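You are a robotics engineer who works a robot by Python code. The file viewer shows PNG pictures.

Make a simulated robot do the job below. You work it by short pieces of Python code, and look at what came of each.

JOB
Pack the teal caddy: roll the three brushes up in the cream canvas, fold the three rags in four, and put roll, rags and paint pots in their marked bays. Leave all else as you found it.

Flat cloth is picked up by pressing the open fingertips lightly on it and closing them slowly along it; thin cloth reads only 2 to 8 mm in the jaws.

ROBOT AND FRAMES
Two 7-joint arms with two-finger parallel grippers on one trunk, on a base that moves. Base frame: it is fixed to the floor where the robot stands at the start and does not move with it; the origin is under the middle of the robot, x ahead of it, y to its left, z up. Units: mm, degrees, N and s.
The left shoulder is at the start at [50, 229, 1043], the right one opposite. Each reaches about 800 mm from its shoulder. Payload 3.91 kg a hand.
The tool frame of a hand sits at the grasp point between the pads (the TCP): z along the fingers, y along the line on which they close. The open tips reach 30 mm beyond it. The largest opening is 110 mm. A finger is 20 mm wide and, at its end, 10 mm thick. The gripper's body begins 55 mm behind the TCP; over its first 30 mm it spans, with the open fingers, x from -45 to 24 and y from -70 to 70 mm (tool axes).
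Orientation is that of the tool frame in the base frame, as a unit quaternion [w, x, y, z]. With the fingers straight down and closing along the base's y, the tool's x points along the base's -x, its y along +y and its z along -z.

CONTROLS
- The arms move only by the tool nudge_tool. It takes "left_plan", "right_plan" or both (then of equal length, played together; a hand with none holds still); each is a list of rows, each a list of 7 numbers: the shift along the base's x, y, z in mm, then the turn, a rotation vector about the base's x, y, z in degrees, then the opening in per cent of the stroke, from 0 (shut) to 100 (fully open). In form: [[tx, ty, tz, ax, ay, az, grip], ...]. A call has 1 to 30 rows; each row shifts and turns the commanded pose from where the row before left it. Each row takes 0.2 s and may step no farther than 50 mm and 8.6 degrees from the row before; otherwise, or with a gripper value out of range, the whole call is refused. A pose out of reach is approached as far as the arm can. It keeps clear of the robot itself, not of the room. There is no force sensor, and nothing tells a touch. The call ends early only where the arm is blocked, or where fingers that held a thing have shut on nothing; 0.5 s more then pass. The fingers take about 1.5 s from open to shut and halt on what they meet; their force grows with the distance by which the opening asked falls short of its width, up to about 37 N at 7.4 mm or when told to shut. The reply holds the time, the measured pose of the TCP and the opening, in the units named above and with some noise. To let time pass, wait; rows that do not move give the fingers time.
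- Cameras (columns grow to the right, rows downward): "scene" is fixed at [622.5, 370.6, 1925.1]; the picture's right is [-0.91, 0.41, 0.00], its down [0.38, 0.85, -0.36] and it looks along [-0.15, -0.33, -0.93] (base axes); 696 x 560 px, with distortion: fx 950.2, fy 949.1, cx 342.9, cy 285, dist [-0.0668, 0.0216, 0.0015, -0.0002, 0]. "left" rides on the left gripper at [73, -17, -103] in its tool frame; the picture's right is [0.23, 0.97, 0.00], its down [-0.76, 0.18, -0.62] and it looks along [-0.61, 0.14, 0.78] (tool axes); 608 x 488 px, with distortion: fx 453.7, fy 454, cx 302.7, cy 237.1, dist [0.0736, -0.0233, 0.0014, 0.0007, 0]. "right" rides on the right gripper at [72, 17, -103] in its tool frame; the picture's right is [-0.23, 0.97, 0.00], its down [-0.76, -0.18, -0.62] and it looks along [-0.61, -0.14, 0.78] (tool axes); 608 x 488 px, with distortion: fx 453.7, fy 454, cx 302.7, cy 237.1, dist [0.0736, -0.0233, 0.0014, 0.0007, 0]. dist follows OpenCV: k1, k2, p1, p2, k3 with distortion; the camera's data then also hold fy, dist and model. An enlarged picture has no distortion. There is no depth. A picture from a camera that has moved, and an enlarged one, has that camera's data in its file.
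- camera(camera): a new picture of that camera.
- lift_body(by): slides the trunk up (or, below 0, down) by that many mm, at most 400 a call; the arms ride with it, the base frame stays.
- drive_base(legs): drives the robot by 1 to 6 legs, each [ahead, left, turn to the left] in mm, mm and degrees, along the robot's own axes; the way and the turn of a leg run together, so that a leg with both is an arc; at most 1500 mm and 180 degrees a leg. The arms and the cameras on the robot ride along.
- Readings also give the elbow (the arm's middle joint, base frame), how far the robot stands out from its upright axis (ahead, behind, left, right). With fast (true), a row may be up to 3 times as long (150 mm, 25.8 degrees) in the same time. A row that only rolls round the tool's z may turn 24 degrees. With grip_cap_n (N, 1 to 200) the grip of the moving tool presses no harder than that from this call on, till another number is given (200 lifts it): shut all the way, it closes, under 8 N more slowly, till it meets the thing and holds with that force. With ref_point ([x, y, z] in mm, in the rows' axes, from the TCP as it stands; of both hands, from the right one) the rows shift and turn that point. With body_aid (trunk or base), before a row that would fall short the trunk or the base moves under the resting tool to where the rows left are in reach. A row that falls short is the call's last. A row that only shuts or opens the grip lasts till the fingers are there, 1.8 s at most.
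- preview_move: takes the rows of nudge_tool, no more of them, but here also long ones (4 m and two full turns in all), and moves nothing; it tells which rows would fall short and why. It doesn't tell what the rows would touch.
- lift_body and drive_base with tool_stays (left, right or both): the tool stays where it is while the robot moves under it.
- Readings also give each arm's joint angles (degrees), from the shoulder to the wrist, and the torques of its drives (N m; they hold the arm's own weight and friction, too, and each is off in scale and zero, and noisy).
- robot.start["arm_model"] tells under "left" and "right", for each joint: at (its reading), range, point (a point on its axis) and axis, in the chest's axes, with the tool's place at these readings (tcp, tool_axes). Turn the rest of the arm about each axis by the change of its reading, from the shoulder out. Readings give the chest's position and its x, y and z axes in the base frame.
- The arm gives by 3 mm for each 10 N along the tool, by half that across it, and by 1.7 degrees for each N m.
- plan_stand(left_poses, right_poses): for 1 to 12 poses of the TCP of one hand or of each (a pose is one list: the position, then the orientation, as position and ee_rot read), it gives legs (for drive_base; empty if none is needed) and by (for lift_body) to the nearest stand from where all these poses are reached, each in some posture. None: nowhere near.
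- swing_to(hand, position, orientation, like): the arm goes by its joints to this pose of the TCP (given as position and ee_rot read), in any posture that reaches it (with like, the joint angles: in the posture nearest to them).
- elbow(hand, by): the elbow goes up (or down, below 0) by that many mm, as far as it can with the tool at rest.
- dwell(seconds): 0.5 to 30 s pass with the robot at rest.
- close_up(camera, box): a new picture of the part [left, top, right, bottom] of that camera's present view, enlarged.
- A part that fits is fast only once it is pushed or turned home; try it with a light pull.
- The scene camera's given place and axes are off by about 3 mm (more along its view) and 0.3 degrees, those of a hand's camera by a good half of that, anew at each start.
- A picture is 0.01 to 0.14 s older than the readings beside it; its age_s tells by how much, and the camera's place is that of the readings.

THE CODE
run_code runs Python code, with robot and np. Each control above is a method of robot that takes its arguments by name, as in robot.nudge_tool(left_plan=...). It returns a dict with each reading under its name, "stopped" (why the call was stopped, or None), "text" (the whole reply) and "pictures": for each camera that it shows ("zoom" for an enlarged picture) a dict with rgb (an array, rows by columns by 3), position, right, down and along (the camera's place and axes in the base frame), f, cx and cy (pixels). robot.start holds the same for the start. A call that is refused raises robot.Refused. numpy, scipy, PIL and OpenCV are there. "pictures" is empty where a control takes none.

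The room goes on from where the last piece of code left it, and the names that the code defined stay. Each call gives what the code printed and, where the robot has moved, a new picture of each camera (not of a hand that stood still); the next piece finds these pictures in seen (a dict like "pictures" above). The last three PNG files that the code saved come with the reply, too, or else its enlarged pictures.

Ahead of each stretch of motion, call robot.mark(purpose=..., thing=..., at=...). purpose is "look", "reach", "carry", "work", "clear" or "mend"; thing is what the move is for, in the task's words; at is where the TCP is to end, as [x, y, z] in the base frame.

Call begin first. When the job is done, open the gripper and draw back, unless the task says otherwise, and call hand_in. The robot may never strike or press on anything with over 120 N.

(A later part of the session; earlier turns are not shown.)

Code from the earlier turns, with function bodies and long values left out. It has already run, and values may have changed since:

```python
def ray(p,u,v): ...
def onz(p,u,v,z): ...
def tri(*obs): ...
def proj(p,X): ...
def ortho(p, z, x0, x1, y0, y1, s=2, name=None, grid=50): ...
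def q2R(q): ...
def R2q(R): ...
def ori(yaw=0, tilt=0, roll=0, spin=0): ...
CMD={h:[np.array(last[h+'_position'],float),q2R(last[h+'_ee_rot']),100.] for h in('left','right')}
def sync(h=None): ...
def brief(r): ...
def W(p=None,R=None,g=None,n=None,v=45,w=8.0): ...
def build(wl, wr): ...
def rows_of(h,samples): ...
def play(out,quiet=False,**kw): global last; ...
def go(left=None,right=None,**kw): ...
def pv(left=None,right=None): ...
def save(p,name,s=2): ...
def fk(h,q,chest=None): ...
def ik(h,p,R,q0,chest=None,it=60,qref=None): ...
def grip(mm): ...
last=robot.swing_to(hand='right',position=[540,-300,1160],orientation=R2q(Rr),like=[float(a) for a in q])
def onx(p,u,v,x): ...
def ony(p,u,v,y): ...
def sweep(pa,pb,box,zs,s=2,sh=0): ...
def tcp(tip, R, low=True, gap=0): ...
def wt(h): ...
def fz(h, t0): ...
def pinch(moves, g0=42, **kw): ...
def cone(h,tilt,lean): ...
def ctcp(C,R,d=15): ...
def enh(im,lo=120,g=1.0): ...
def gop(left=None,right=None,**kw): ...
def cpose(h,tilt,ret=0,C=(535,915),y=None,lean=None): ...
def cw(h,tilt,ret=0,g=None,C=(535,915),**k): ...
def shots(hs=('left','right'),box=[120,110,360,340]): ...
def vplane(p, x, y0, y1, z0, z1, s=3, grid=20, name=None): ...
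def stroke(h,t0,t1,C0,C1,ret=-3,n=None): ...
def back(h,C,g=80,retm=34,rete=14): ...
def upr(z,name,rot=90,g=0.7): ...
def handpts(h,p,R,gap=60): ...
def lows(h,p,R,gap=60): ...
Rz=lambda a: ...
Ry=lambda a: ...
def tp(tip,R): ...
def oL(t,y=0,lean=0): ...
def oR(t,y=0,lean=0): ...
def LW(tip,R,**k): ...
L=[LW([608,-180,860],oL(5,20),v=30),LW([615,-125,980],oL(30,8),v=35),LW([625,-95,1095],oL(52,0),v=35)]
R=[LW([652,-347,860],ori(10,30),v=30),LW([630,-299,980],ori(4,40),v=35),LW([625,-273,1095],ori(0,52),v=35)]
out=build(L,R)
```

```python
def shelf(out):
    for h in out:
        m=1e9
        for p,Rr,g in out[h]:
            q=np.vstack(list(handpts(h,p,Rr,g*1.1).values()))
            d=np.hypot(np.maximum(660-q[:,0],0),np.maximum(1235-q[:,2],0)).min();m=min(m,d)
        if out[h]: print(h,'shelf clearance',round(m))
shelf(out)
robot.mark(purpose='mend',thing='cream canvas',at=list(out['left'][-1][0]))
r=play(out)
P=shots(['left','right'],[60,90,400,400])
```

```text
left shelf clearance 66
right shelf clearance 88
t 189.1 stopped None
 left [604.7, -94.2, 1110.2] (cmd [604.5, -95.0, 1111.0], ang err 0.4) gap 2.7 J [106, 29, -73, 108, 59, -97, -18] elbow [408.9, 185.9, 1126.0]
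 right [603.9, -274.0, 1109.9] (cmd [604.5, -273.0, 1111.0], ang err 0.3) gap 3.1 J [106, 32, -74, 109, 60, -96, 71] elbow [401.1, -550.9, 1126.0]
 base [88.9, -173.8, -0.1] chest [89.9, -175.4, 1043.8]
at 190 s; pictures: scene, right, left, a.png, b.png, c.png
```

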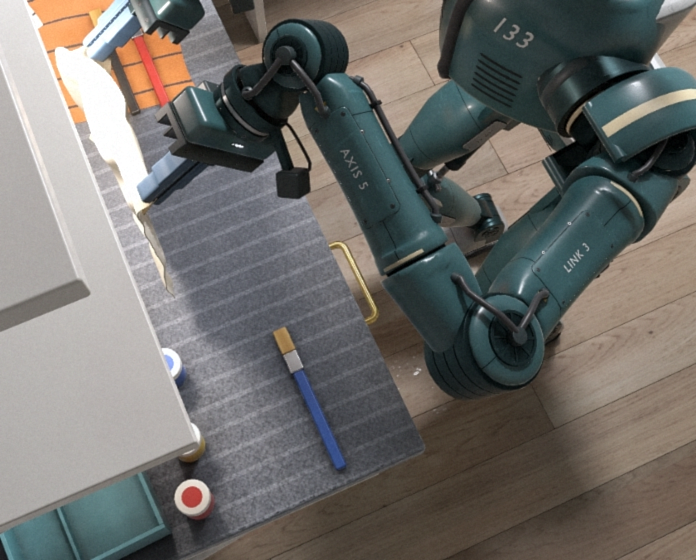

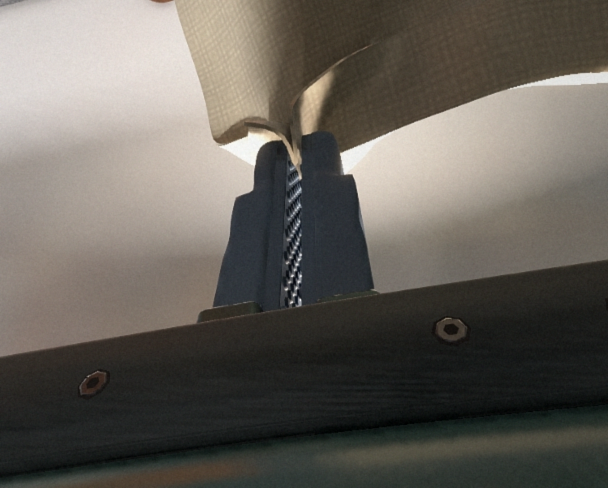

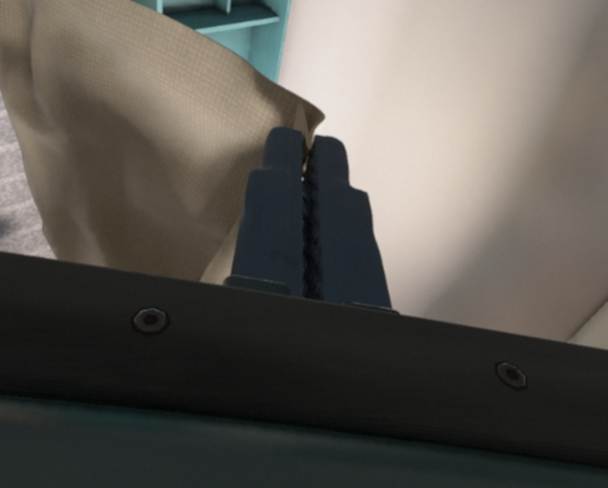

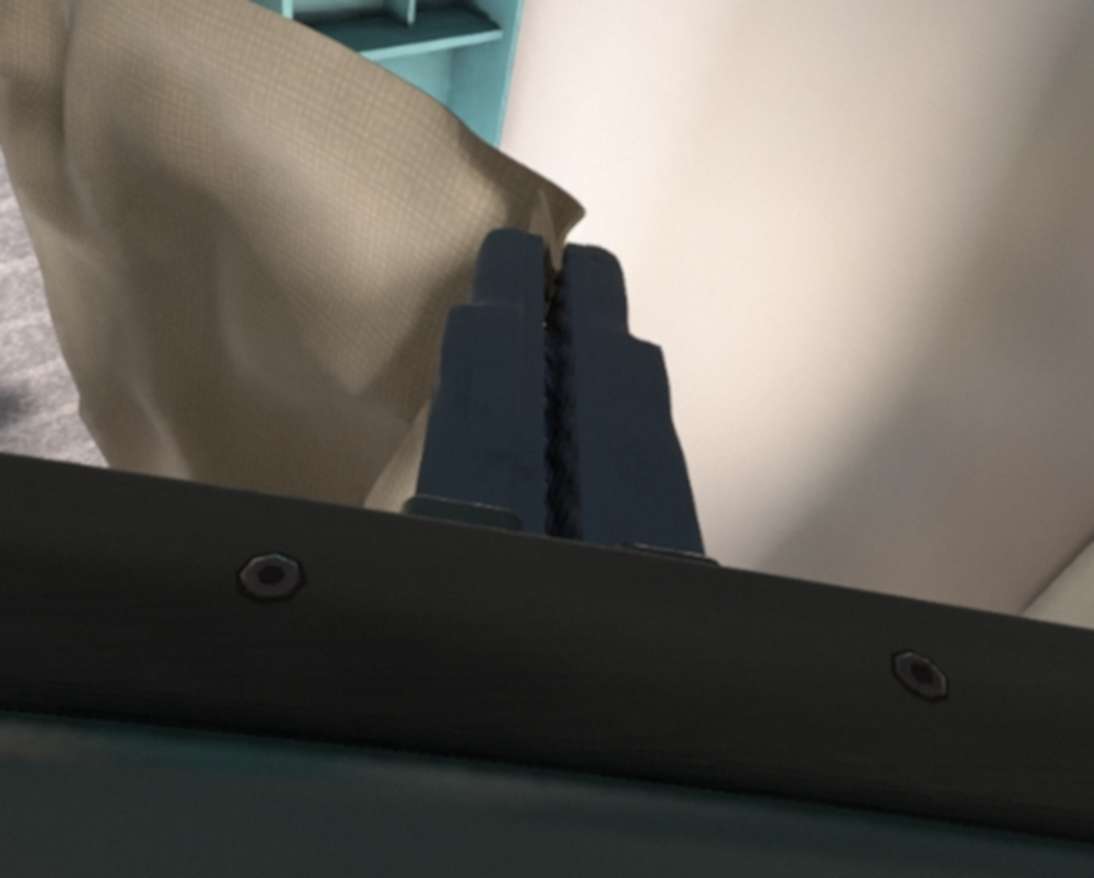

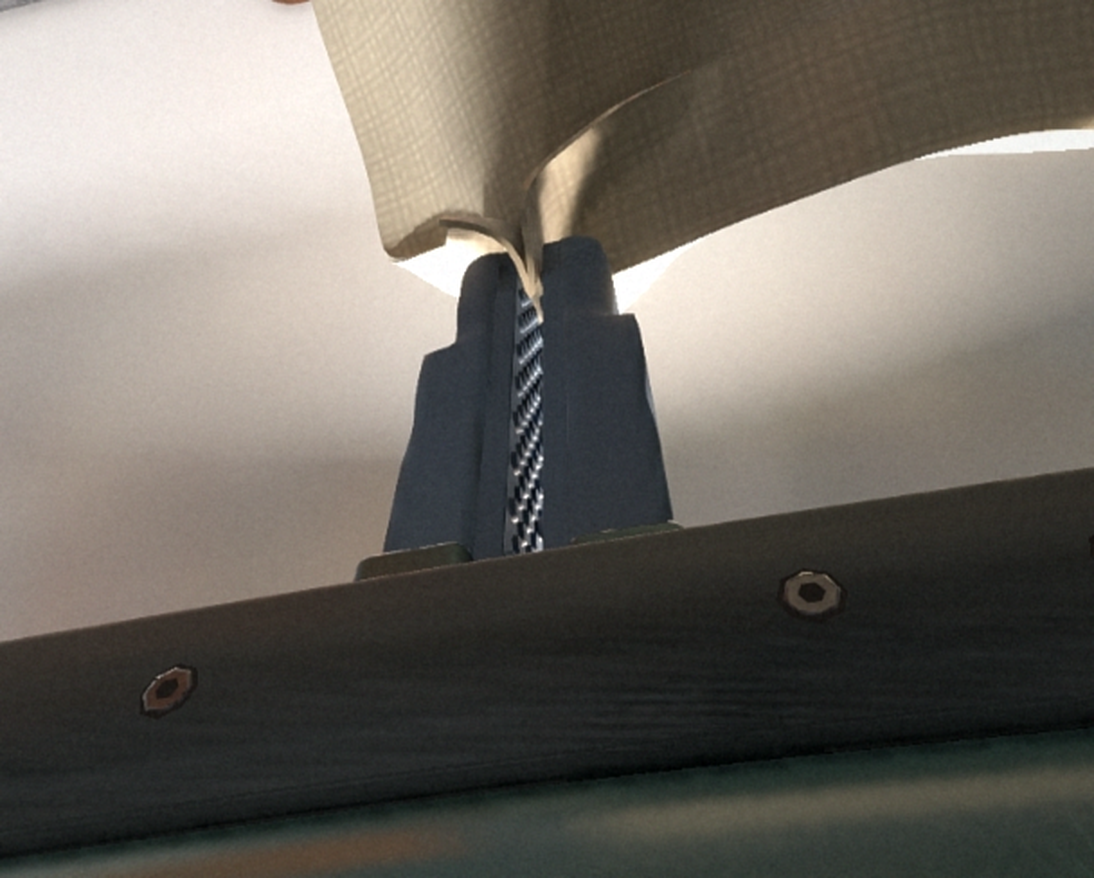

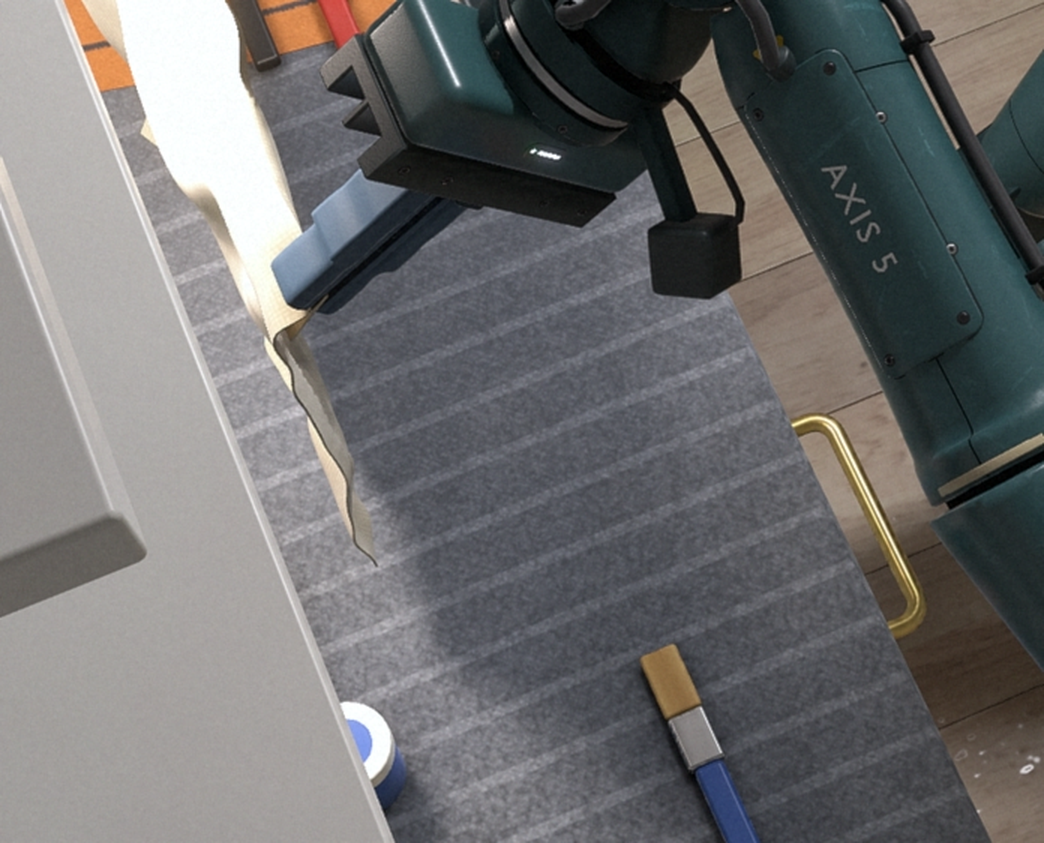

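```python
z=P['z']
for zz in (810,830,850,870):
    print(zz,onz(z,375/1.5,565/1.5,zz).round(), onz(z,143/1.5,133/1.5,zz).round())
print(onz(z,272/1.5,338/1.5,1090).round())
```

```text
810 [649. -91. 810.] [ 674. -352.  810.]
830 [648. -82. 830.] [ 674. -339.  830.]
850 [648. -74. 850.] [ 673. -326.  850.]
870 [647. -66. 870.] [ 672. -313.  870.]
[ 646.  -72. 1090.]
at 190 s; pictures: none, as the robot has not moved
```

```python
L=[LW([733,-92,1090],oL(72,0),v=30),LW([730,-92,1052],oL(68,0),v=25),LW([690,-92,1012],oL(58,0),v=30),LW([590,-92,910],oL(28,0),v=28),LW([510,-92,835],oL(3,0),v=25),W([494,-92,837],oL(0,0),v=15,n=3)]
R=[LW([733,-274,1090],ori(0,72),v=30),LW([730,-274,1052],ori(0,68),v=25),LW([690,-274,1012],ori(0,58),v=30),LW([590,-274,910],ori(0,38),v=28),LW([510,-274,835],ori(0,18),v=25),W(tcp([492,-274,805],ori(0,14)),ori(0,14),v=15,n=3)]
out=build(L,R);shelf(out);r=pv(out)
print([lows('left',p,Rr,3) for p,Rr,g in out['left'][-6:]])
print([lows('right',p,Rr,3) for p,Rr,g in out['right'][-6:]])
```

```text
left shelf clearance 45
right shelf clearance 69
21 rows; every row is in reach
[{'body': 927, 'cam': 975, 'fing': 858, 'wrist': 1024}, {'body': 920, 'cam': 965, 'fing': 844, 'wrist': 1016}, {'body': 912, 'cam': 955, 'fing': 830, 'wrist': 1008}, {'body': 905, 'cam': 947, 'fing': 822, 'wrist': 1001}, {'body': 898, 'cam': 940, 'fing': 814, 'wrist': 994}, {'body': 892, 'cam': 933, 'fing': 807, 'wrist': 987}]
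[{'body': 926, 'cam': 932, 'fing': 856, 'wrist': 1000}, {'body': 915, 'cam': 927, 'fing': 842, 'wrist': 994}, {'body': 904, 'cam': 921, 'fing': 828, 'wrist': 986}, {'body': 897, 'cam': 916, 'fing': 820, 'wrist': 981}, {'body': 890, 'cam': 911, 'fing': 812, 'wrist': 975}, {'body': 884, 'cam': 906, 'fing': 805, 'wrist': 969}]
at 191 s; pictures: scene
```

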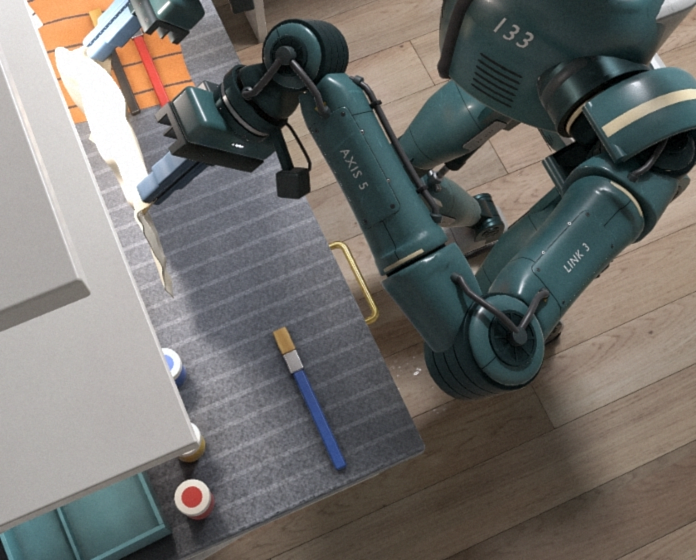

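```python
robot.mark(purpose='mend',thing='cream canvas',at=[494,-92,837])
r=play(out)
P=shots(['left','right'],[100,80,400,380])
ortho(P['z'],802,430,720,-400,0,2.5,'c.png')
```

```text
t 196.0 stopped None
 left [494.7, -92.2, 839.1] (cmd [494.0, -92.0, 837.0], ang err 0.4) gap 2.7 J [80, 31, -81, 110, 83, -96, -12] elbow [412.0, 196.8, 999.0]
 right [484.5, -275.0, 835.3] (cmd [484.7, -274.0, 836.5], ang err 0.2) gap 3.1 J [81, 36, -85, 123, 70, -93, 85] elbow [397.1, -572.0, 1002.0]
 base [88.9, -173.8, -0.1] chest [89.6, -175.4, 1043.0]
at 196 s; pictures: scene, right, left, a.png, b.png, c.png
```

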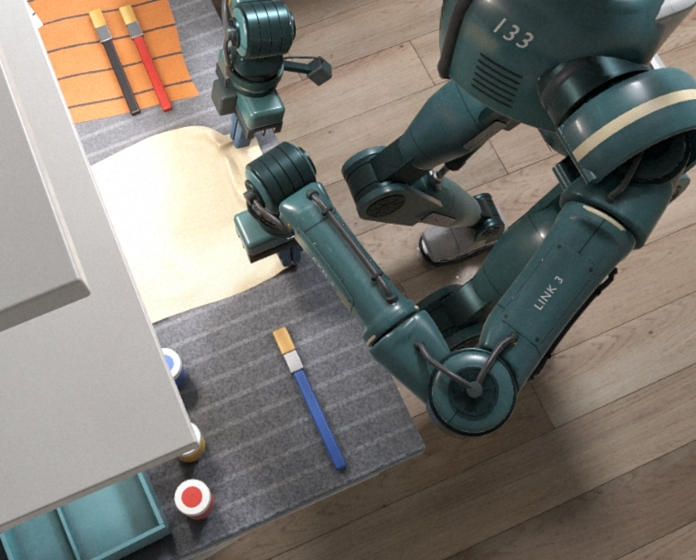

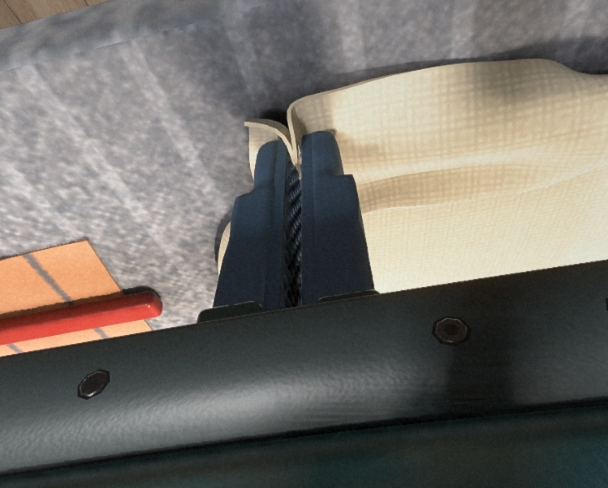

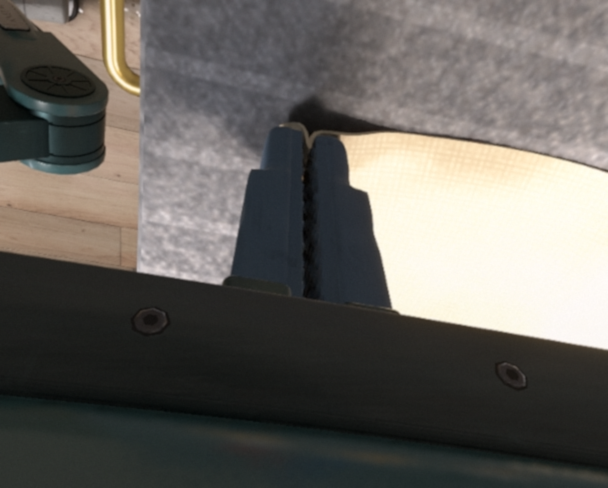

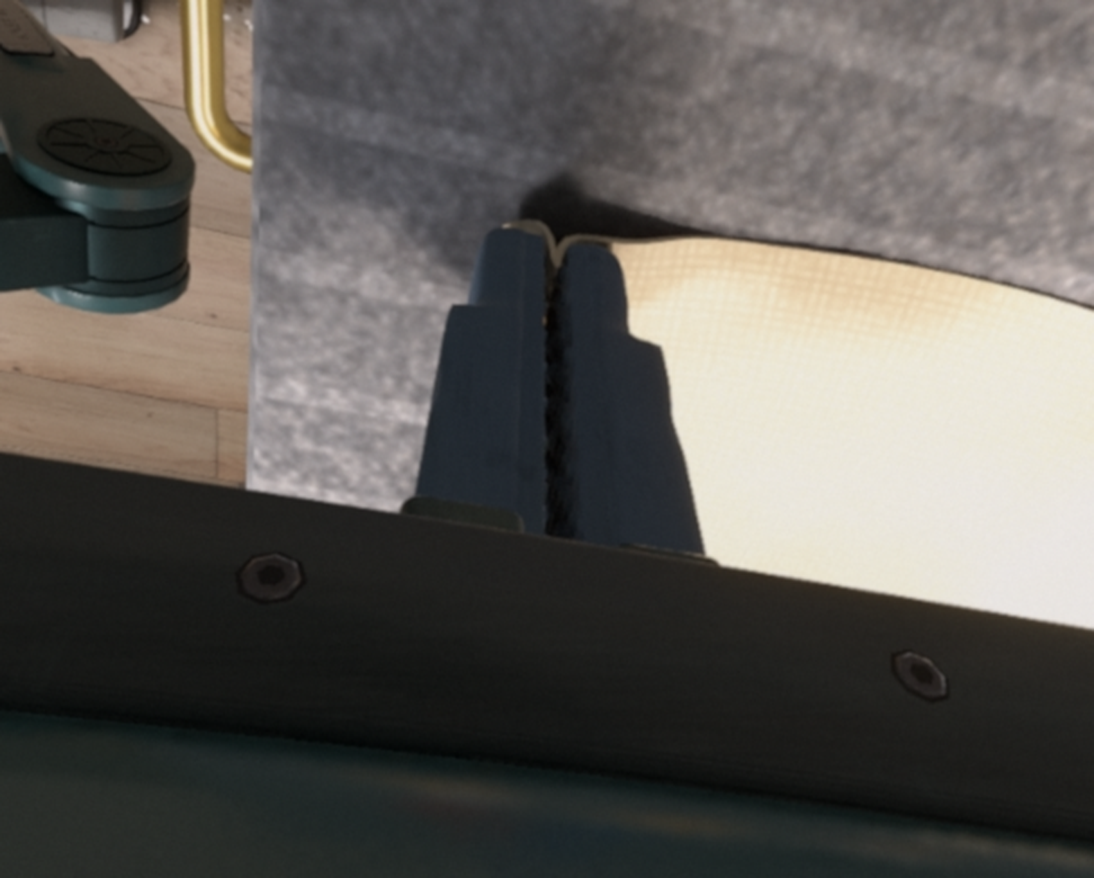

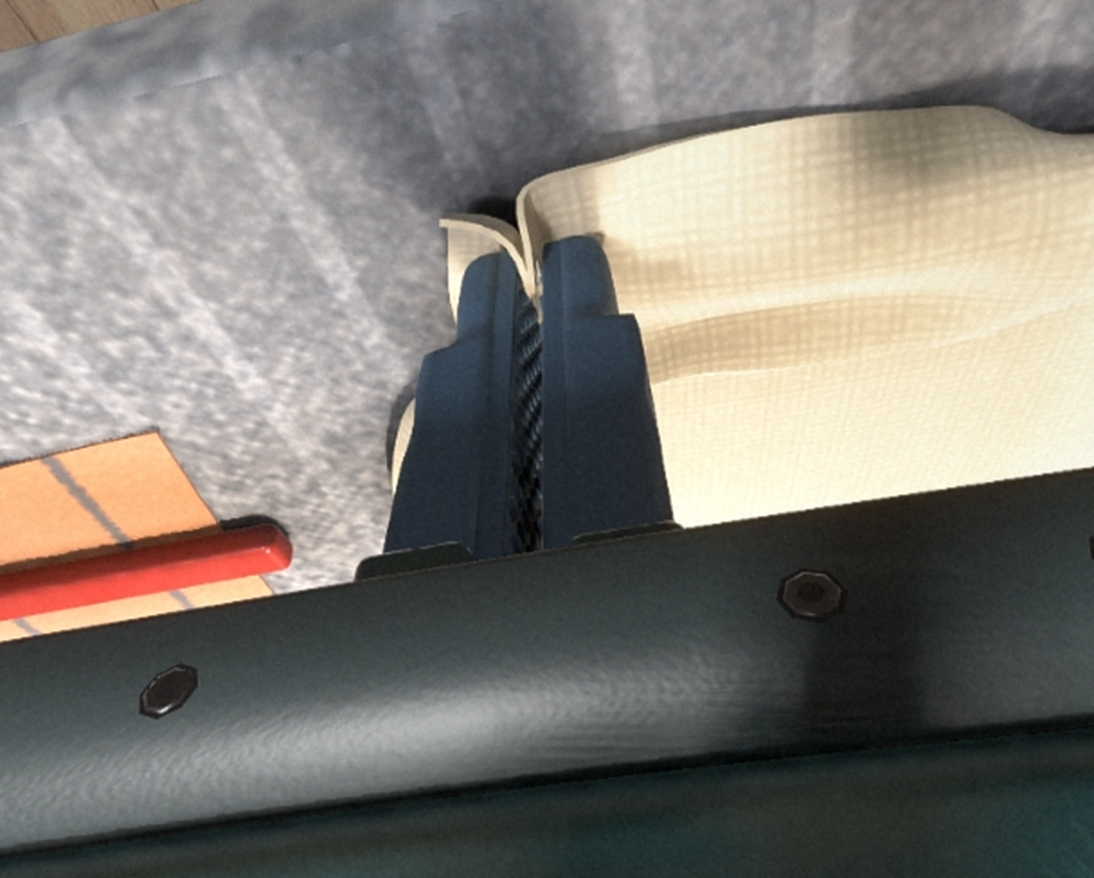

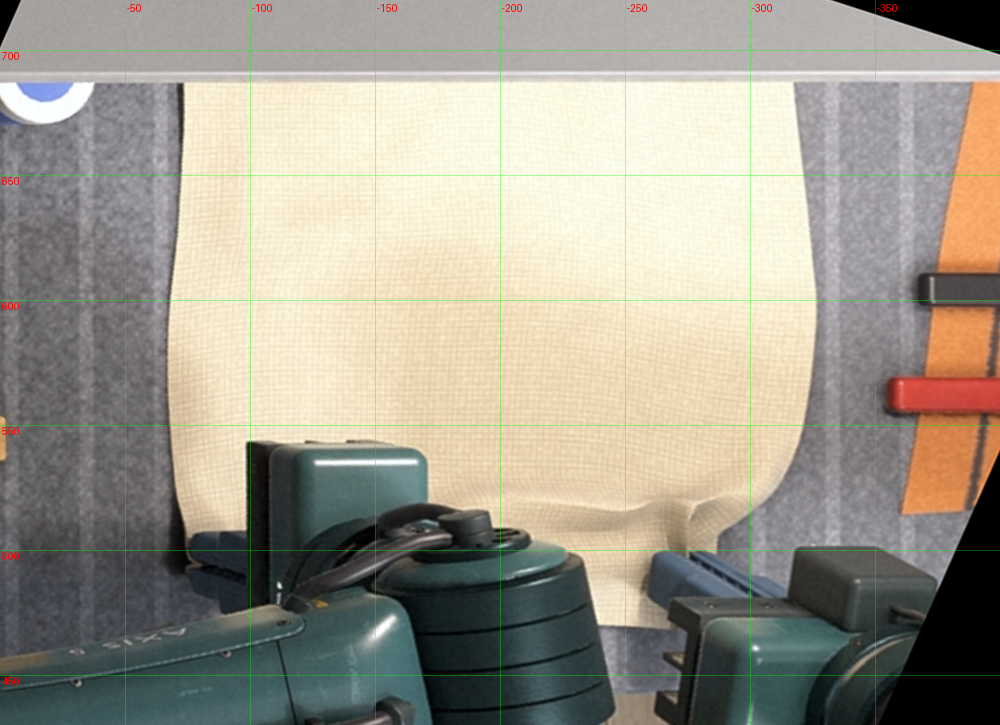

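```python
robot.mark(purpose='clear',thing='cream canvas',at=[478,-90,870])
Rr=ori(0,12)
L=[W([492,-90,834],n=2),W([484,-90,832.6],g=grip(20),n=3),W([477,-90,832.6],g=grip(36),n=3),W(n=1),W([477,-86,872],g=grip(40),n=2)]
R=[W(tcp([481,-284,802],Rr),Rr,n=2),W(tcp([481,-293,801],Rr,gap=20),g=grip(20),n=3),W(tcp([481,-301,801],Rr,gap=36),g=grip(36),n=3),W(n=1),W(tcp([481,-305,842],Rr),g=grip(38),n=2)]
r=gop(L,R)
robot.mark(purpose='reach',thing='brushes',at=[545,90,880])
L=[W([545,90,885],oL(0,0),g=grip(34),v=30)]
R=[W([561,-452,885],oR(0,0),g=grip(34),w=8.5)]
r=gop(L,R)
P=shots(['left','right'],[60,0,420,500])
ortho(P['z'],803,430,700,-580,200,1.6,'c.png')
```

```text
11 rows; every row is in reach
t 198.7 stopped None
 left [477.6, -85.5, 871.4] (cmd [477.0, -86.0, 872.0], ang err 0.2) gap 40.1 J [83, 33, -78, 114, 88, -99, -9] elbow [409.8, 204.2, 1012.0]
 right [474.2, -305.7, 872.4] (cmd [474.8, -305.0, 873.4], ang err 0.3) gap 39.1 J [84, 42, -80, 126, 78, -96, 82] elbow [381.2, -599.0, 1019.9]
 base [88.9, -173.8, -0.1] chest [89.9, -175.2, 1043.0]
11 rows; every row is in reach
t 201.5 stopped None
 left [545.2, 90.9, 884.2] (cmd [545.0, 90.0, 885.0], ang err 0.3) gap 34.3 J [83, 55, -75, 104, 88, -100, -42] elbow [331.9, 297.0, 1023.9]
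 right [560.5, -453.5, 884.4] (cmd [561.0, -452.0, 885.0], ang err 0.2) gap 36.0 J [86, 55, -79, 100, 89, -98, -46] elbow [332.9, -647.0, 1032.9]
 base [88.9, -173.9, -0.1] chest [89.9, -175.2, 1043.9]
at 201 s; pictures: scene, right, left, a.png, b.png, c.png
```

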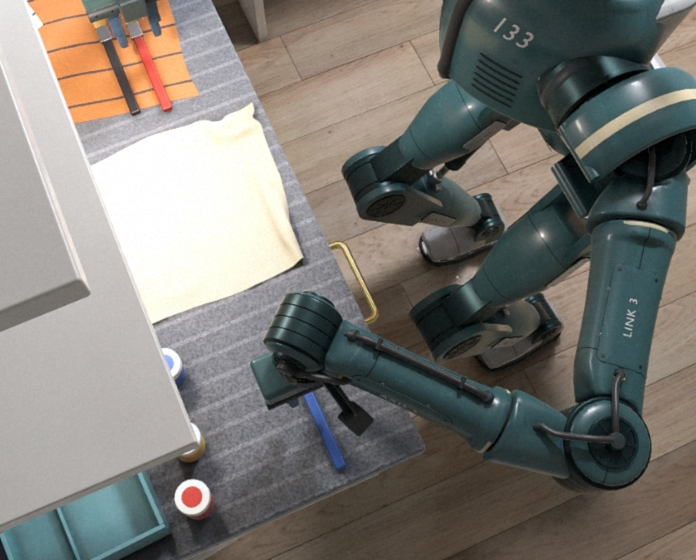

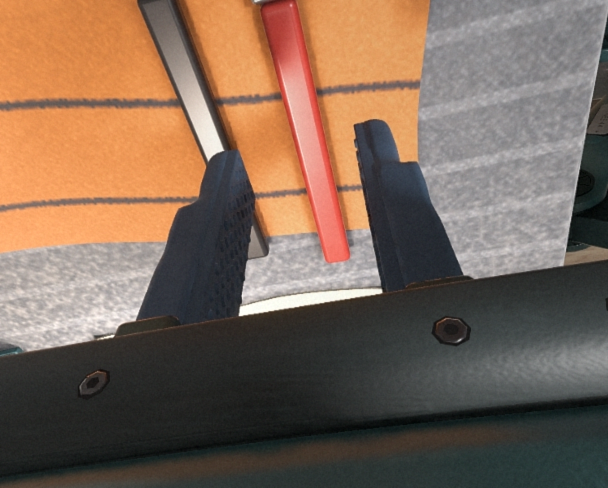

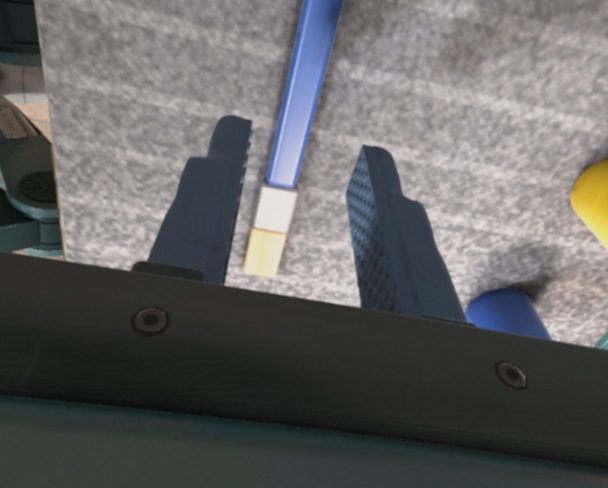

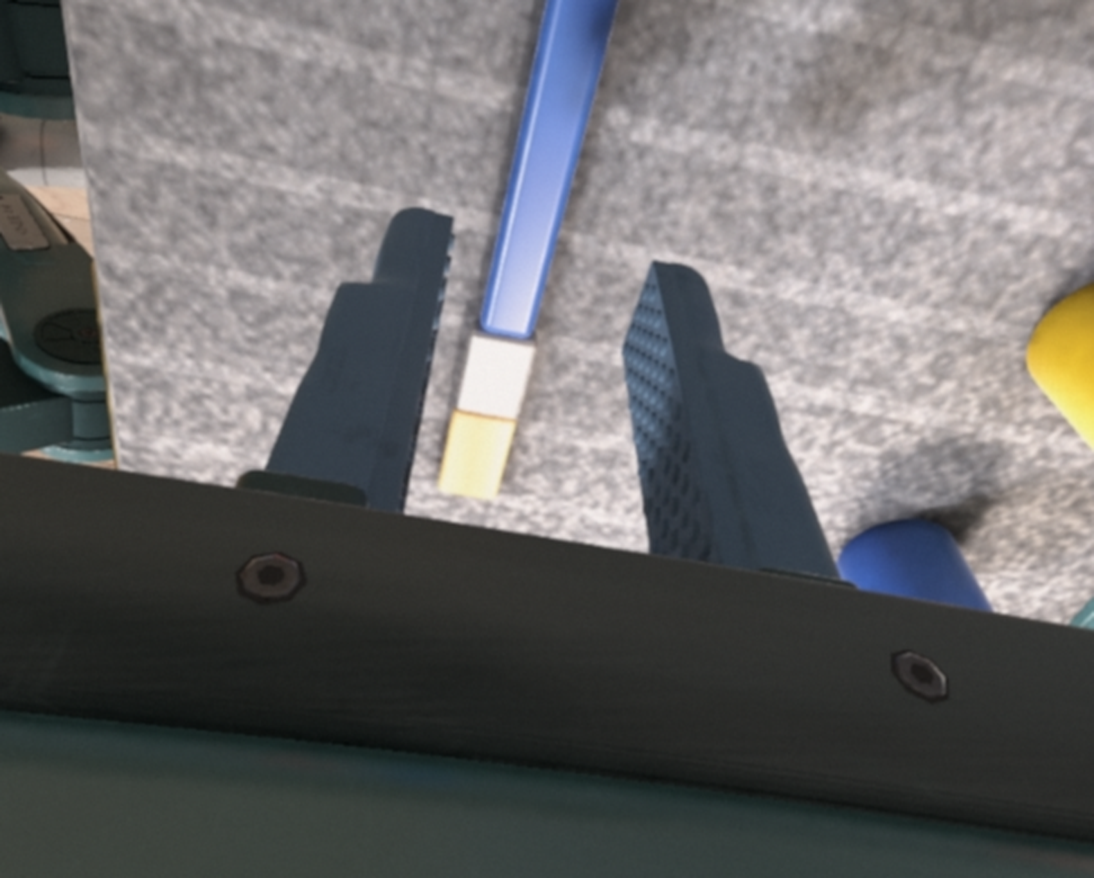

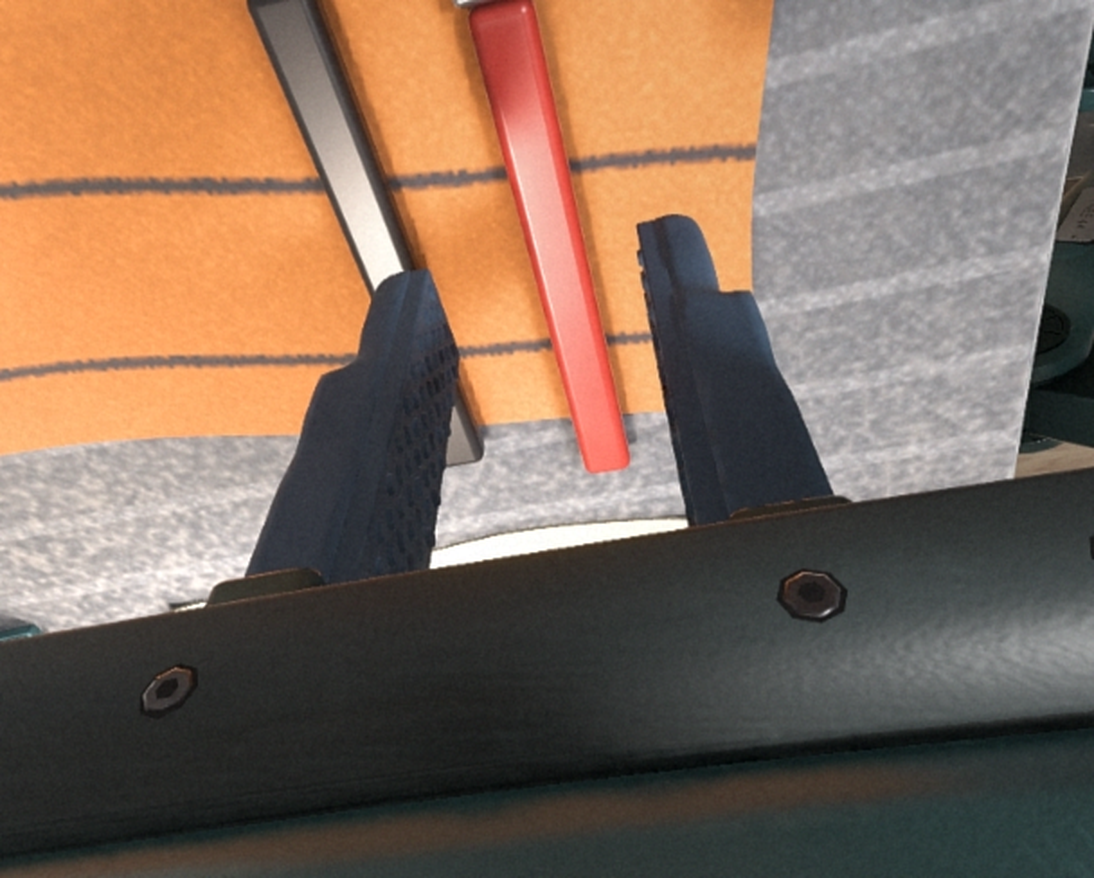

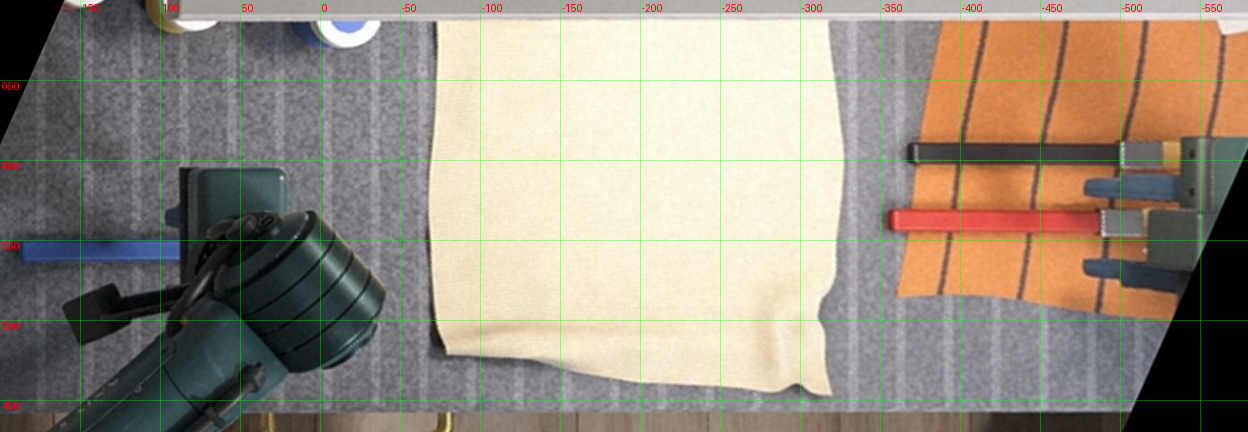

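```python
l,rr=P['left'],P['right']
print('blue head end',onz(l,468/1.8,494/1.8,810).round(1),'joint',onz(l,507/1.8,335/1.8,811).round(1),'top',onz(l,580/1.8,2/1.8,811).round(1))
print('red end',onz(rr,607/1.8,470/1.8,810).round(1),'joint',onz(rr,502/1.8,5/1.8,811).round(1))
print('black end',onz(rr,462/1.8,462/1.8,810).round(1),'near joint',onz(rr,280/1.8,5/1.8,811).round(1))
z=robot.close_up(camera='scene',box=[190,90,350,280])['pictures']['zoom'];save(z,'a.png',1.5)
ortho(z,802,440,560,-350,-40,3.5,'b.png')
```

```text
blue head end [544.1  -5.5 810. ] joint [544.3  52.4 811. ] top [543.2 129.6 811. ]
red end [ 561.7 -366.8  810. ] joint [ 559.6 -491.7  811. ]
black end [ 602.1 -379.3  810. ] near joint [ 601.7 -501.2  811. ]
at 201 s; pictures: a.png, b.png
```

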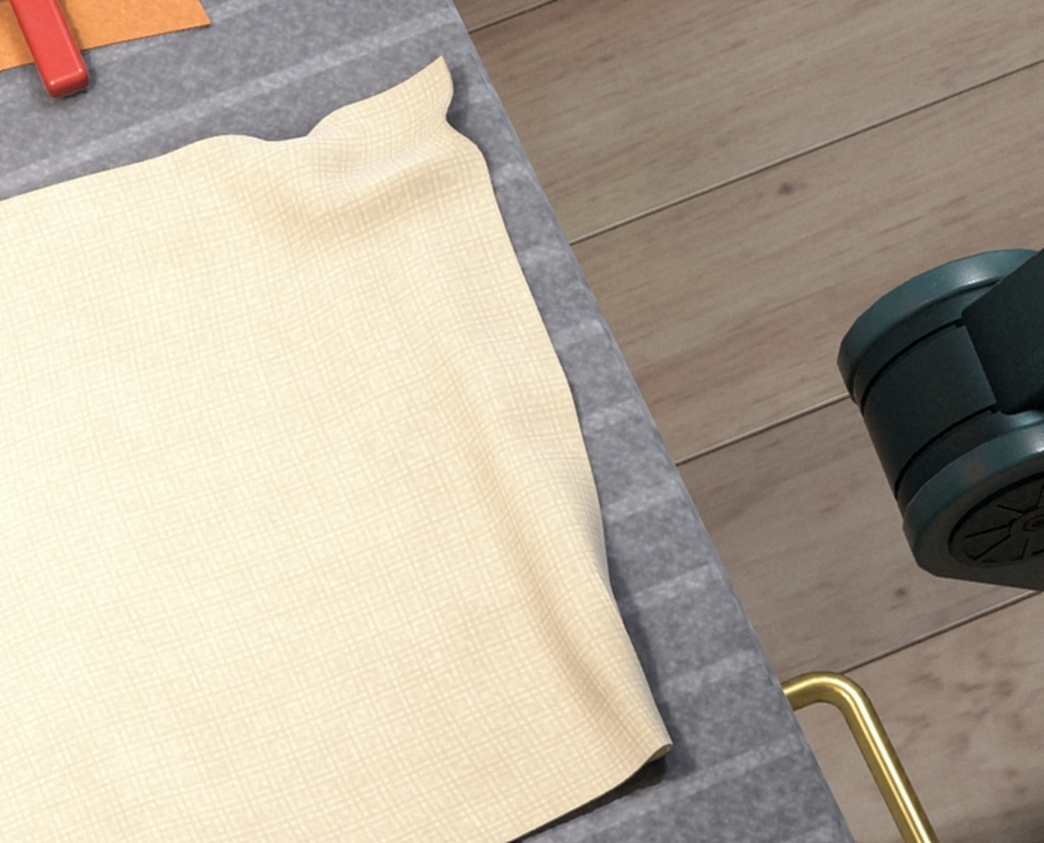

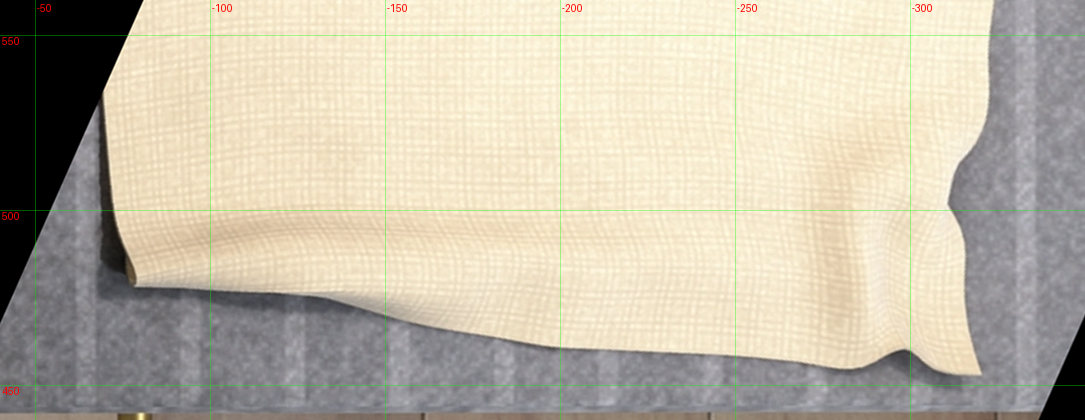

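```python
robot.mark(purpose='reach',thing='brushes',at=[544,90,834.5])
r=go([W([544,90,845],g=grip(30),v=30),W([544,90,834.5],n=2),W(g=0)],[W([560.3,-455,845],oR(0,-1),g=grip(30),v=30),W([560.3,-455,834],n=2),W(g=0)],grip_cap_n=12)
print(r['left_gripper opening'] if 'left_gripper opening' in r else [k for k in r if 'left' in k])
```

```text
t 204.2 stopped None
 left [544.7, 90.5, 833.5] (cmd [544.0, 90.0, 834.5], ang err 0.3) gap 13.6 J [78, 56, -78, 104, 84, -93, -42] elbow [326.8, 299.1, 1007.0]
 right [559.5, -456.3, 833.1] (cmd [560.3, -455.0, 834.0], ang err 0.2) gap 13.3 J [82, 56, -83, 100, 86, -91, -46] elbow [329.0, -649.1, 1019.0]
 base [88.9, -173.8, -0.1] chest [89.9, -175.1, 1043.5]
['left_position', 'left_ee_rot', 'left_finger_gap', 'left_joint angles', 'left_joint torques', 'left_elbow', "left joints allow a turn about the tool's z of", 'trunk travel left (down, up)']
at 204 s; pictures: scene, right, left
```

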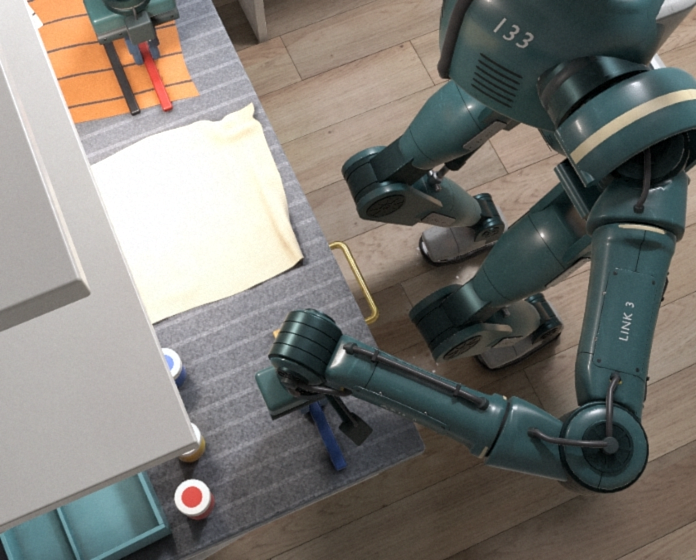

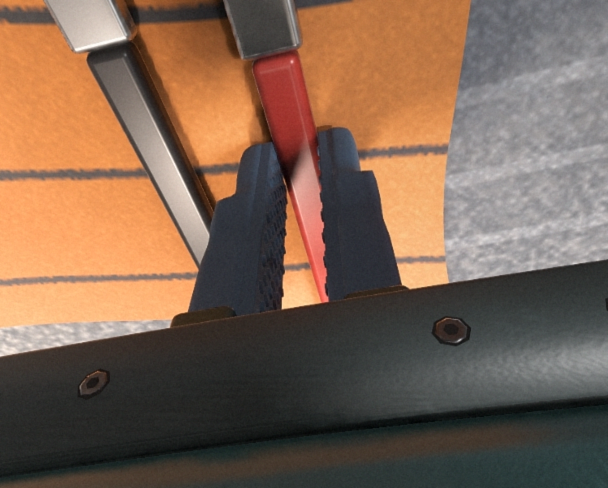

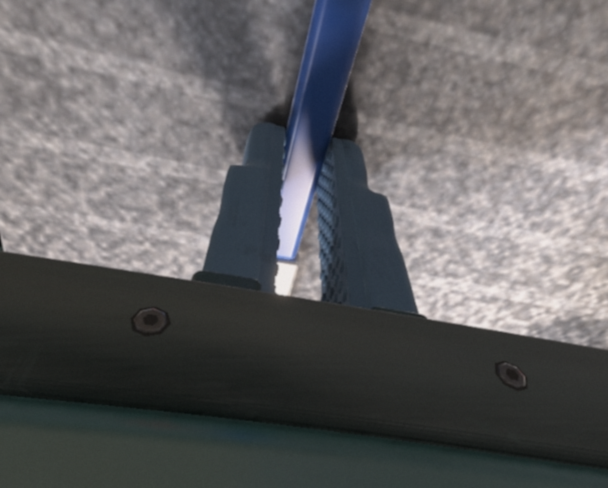

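```python
robot.mark(purpose='carry',thing='blue brush',at=[537,-202,836.5])
r=go([W([544,70,865],v=30),W([537,-185,865],v=45),W([537,-202,845],n=2),W([537,-202,836.3],n=2),W(g=grip(24)),W(n=1)],
     [W([560,-455,850]),W([556,-445,868],oR(0,0))],quiet=True)
robot.mark(purpose='carry',thing='red brush',at=[555,-202,842])
r=go([W([537,-200,880],n=2),W([520,-40,900],v=40),W([500,0,910],n=2)],
     [W(n=2),W([555,-300,868]),W([555,-202,858],n=3)])
P=shots(['right'],[100,80,400,380])
ortho(P['z'],808,440,700,-380,-30,3,'c.png')
```

```text
t 209.9 stopped None
 left [500.2, 1.0, 909.7] (cmd [500.0, 0.0, 910.0], ang err 0.3) gap 24.1 J [85, 46, -74, 114, 92, -103, -23] elbow [369.0, 263.1, 1030.9]
 right [554.3, -202.3, 857.5] (cmd [555.0, -202.0, 858.0], ang err 0.2) gap 13.3 J [86, 18, -84, 89, 86, -95, -19] elbow [440.0, -479.1, 1024.1]
 base [88.9, -173.9, -0.1] chest [89.8, -175.1, 1044.0]
at 210 s; pictures: scene, right, left, a.png, c.png
```

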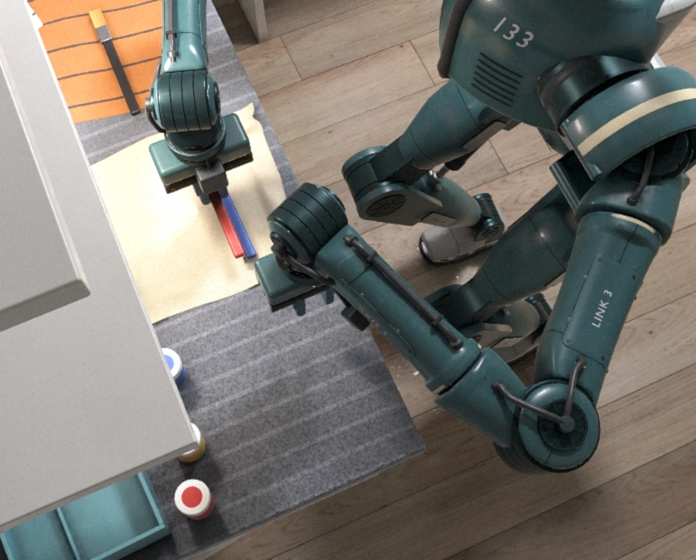

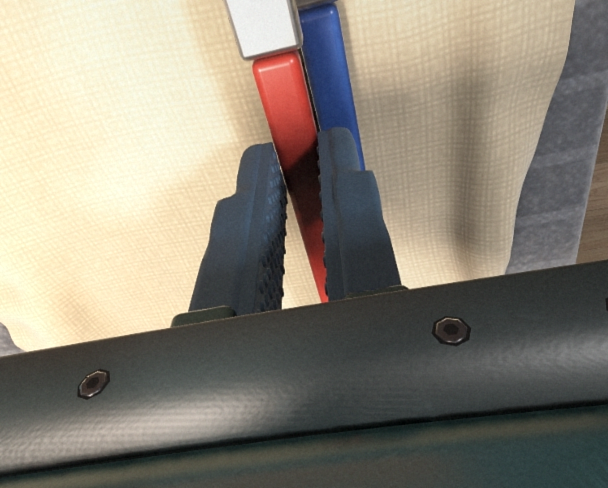

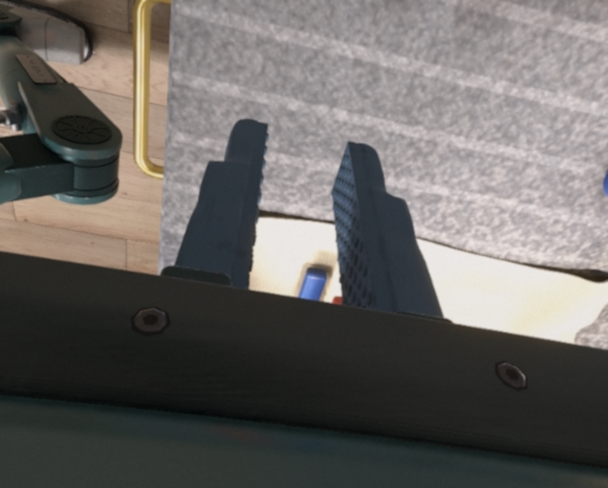

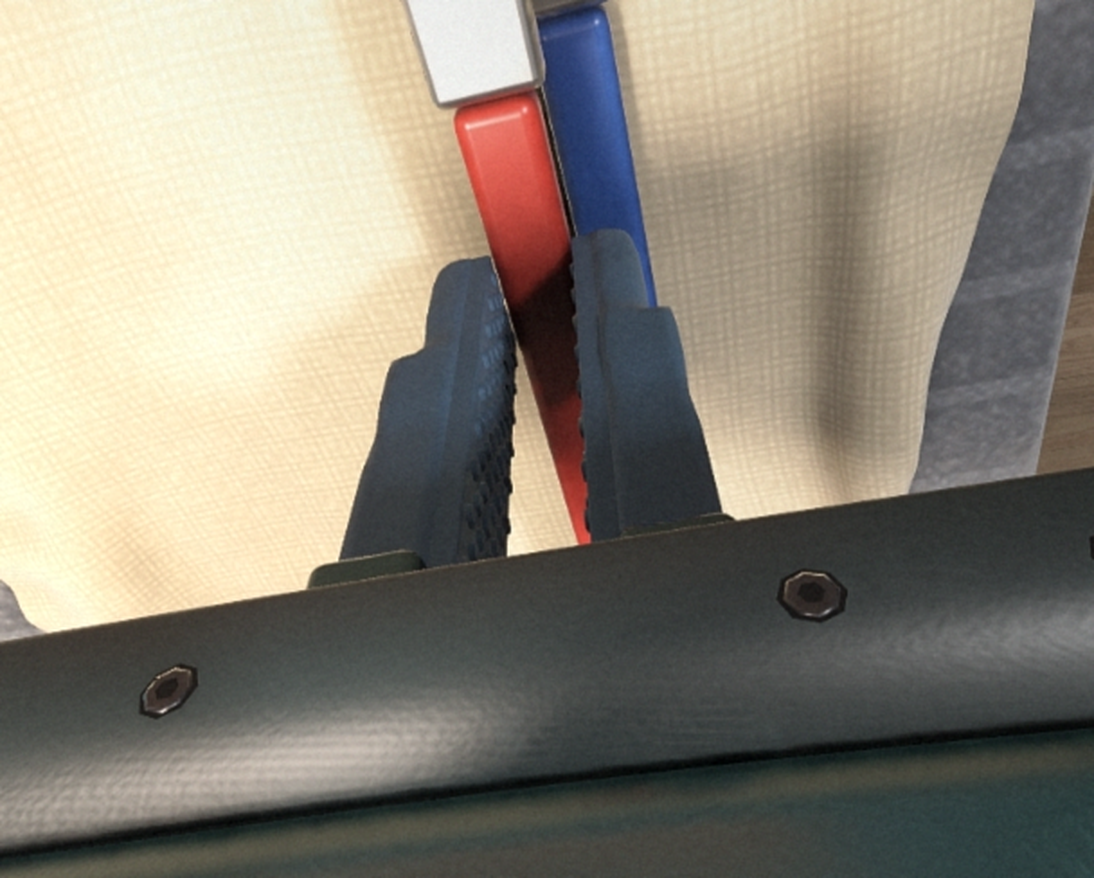

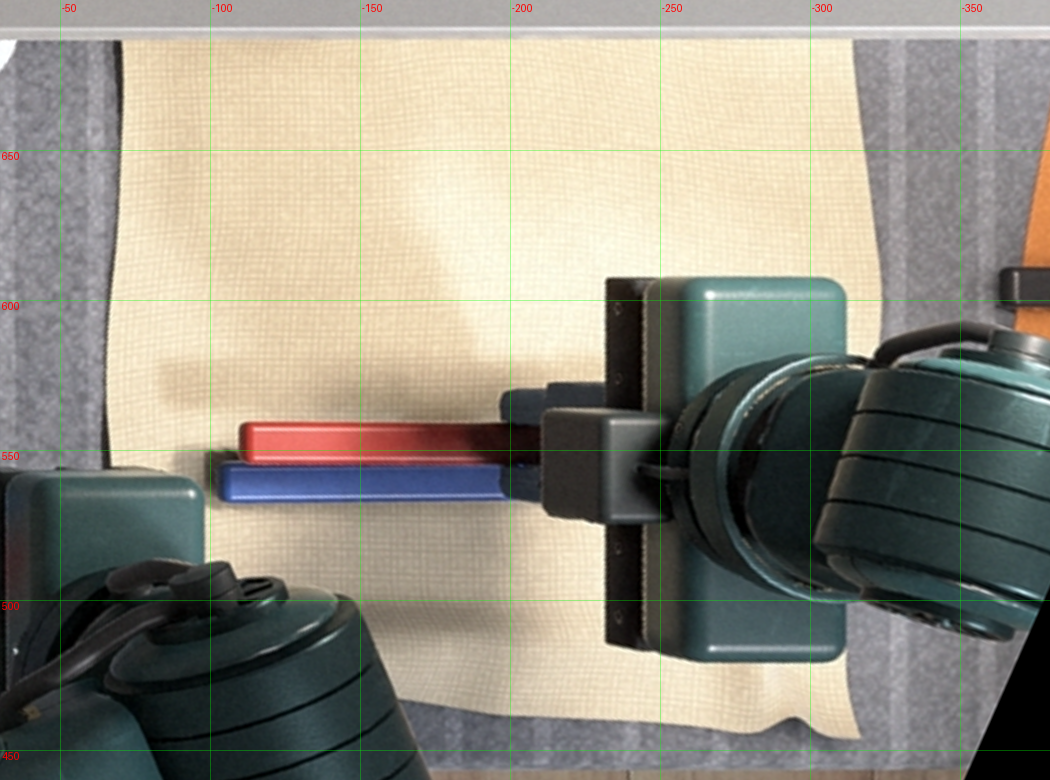

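```python
rr=P['right'];print(onz(rr,566/1.8,18/1.8,811).round(1),onz(rr,498/1.8,105/1.8,834.5).round(1))
robot.mark(purpose='carry',thing='red brush',at=[559,-205,843])
r=go(None,[W([559,-205.5,843.5],n=2),W(g=grip(22)),W(n=1),W([560,-210,875],n=2)],quiet=True)
robot.mark(purpose='reach',thing='black brush',at=[602,-467.5,834])
r=go(None,[W([600,-450,872],g=grip(30)),W([601.8,-467.5,848],n=2),W([601.8,-467.5,834],n=2),W(g=0)])
if 11<r['right_finger_gap']<15:
    robot.mark(purpose='carry',thing='black brush',at=[550,-205,850])
    r=go(None,[W([600,-460,868],v=20),W([552,-230,875]),W([550,-205.5,866],n=2)])
P=shots(['right'],[100,80,400,380])
ortho(P['z'],811,440,700,-380,-30,3,'c.png')
```

```text
[ 541.  -241.7  811. ] [ 552.7 -237.6  834.5]
t 215.4 stopped None
 left [500.3, 0.5, 909.5] (cmd [500.0, 0.0, 910.0], ang err 0.3) gap 24.1 J [85, 46, -74, 114, 92, -103, -22] elbow [370.2, 263.1, 1031.0]
 right [601.7, -468.6, 833.4] (cmd [601.8, -467.5, 834.0], ang err 0.2) gap 13.3 J [82, 51, -82, 88, 85, -91, -54] elbow [348.9, -631.9, 1018.0]
 base [88.9, -173.8, -0.1] chest [89.7, -175.2, 1044.5]
t 217.8 stopped None
 left [500.3, 0.5, 909.5] (cmd [500.0, 0.0, 910.0], ang err 0.3) gap 24.1 J [86, 46, -73, 113, 93, -104, -22] elbow [370.0, 261.9, 1027.0]
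 right [549.5, -206.5, 865.9] (cmd [550.0, -205.5, 866.0], ang err 0.2) gap 13.3 J [88, 18, -84, 91, 88, -96, -18] elbow [439.0, -483.9, 1027.0]
 base [88.9, -173.8, -0.1] chest [89.6, -175.2, 1037.3]
at 218 s; pictures: scene, right, a.png, c.png
```

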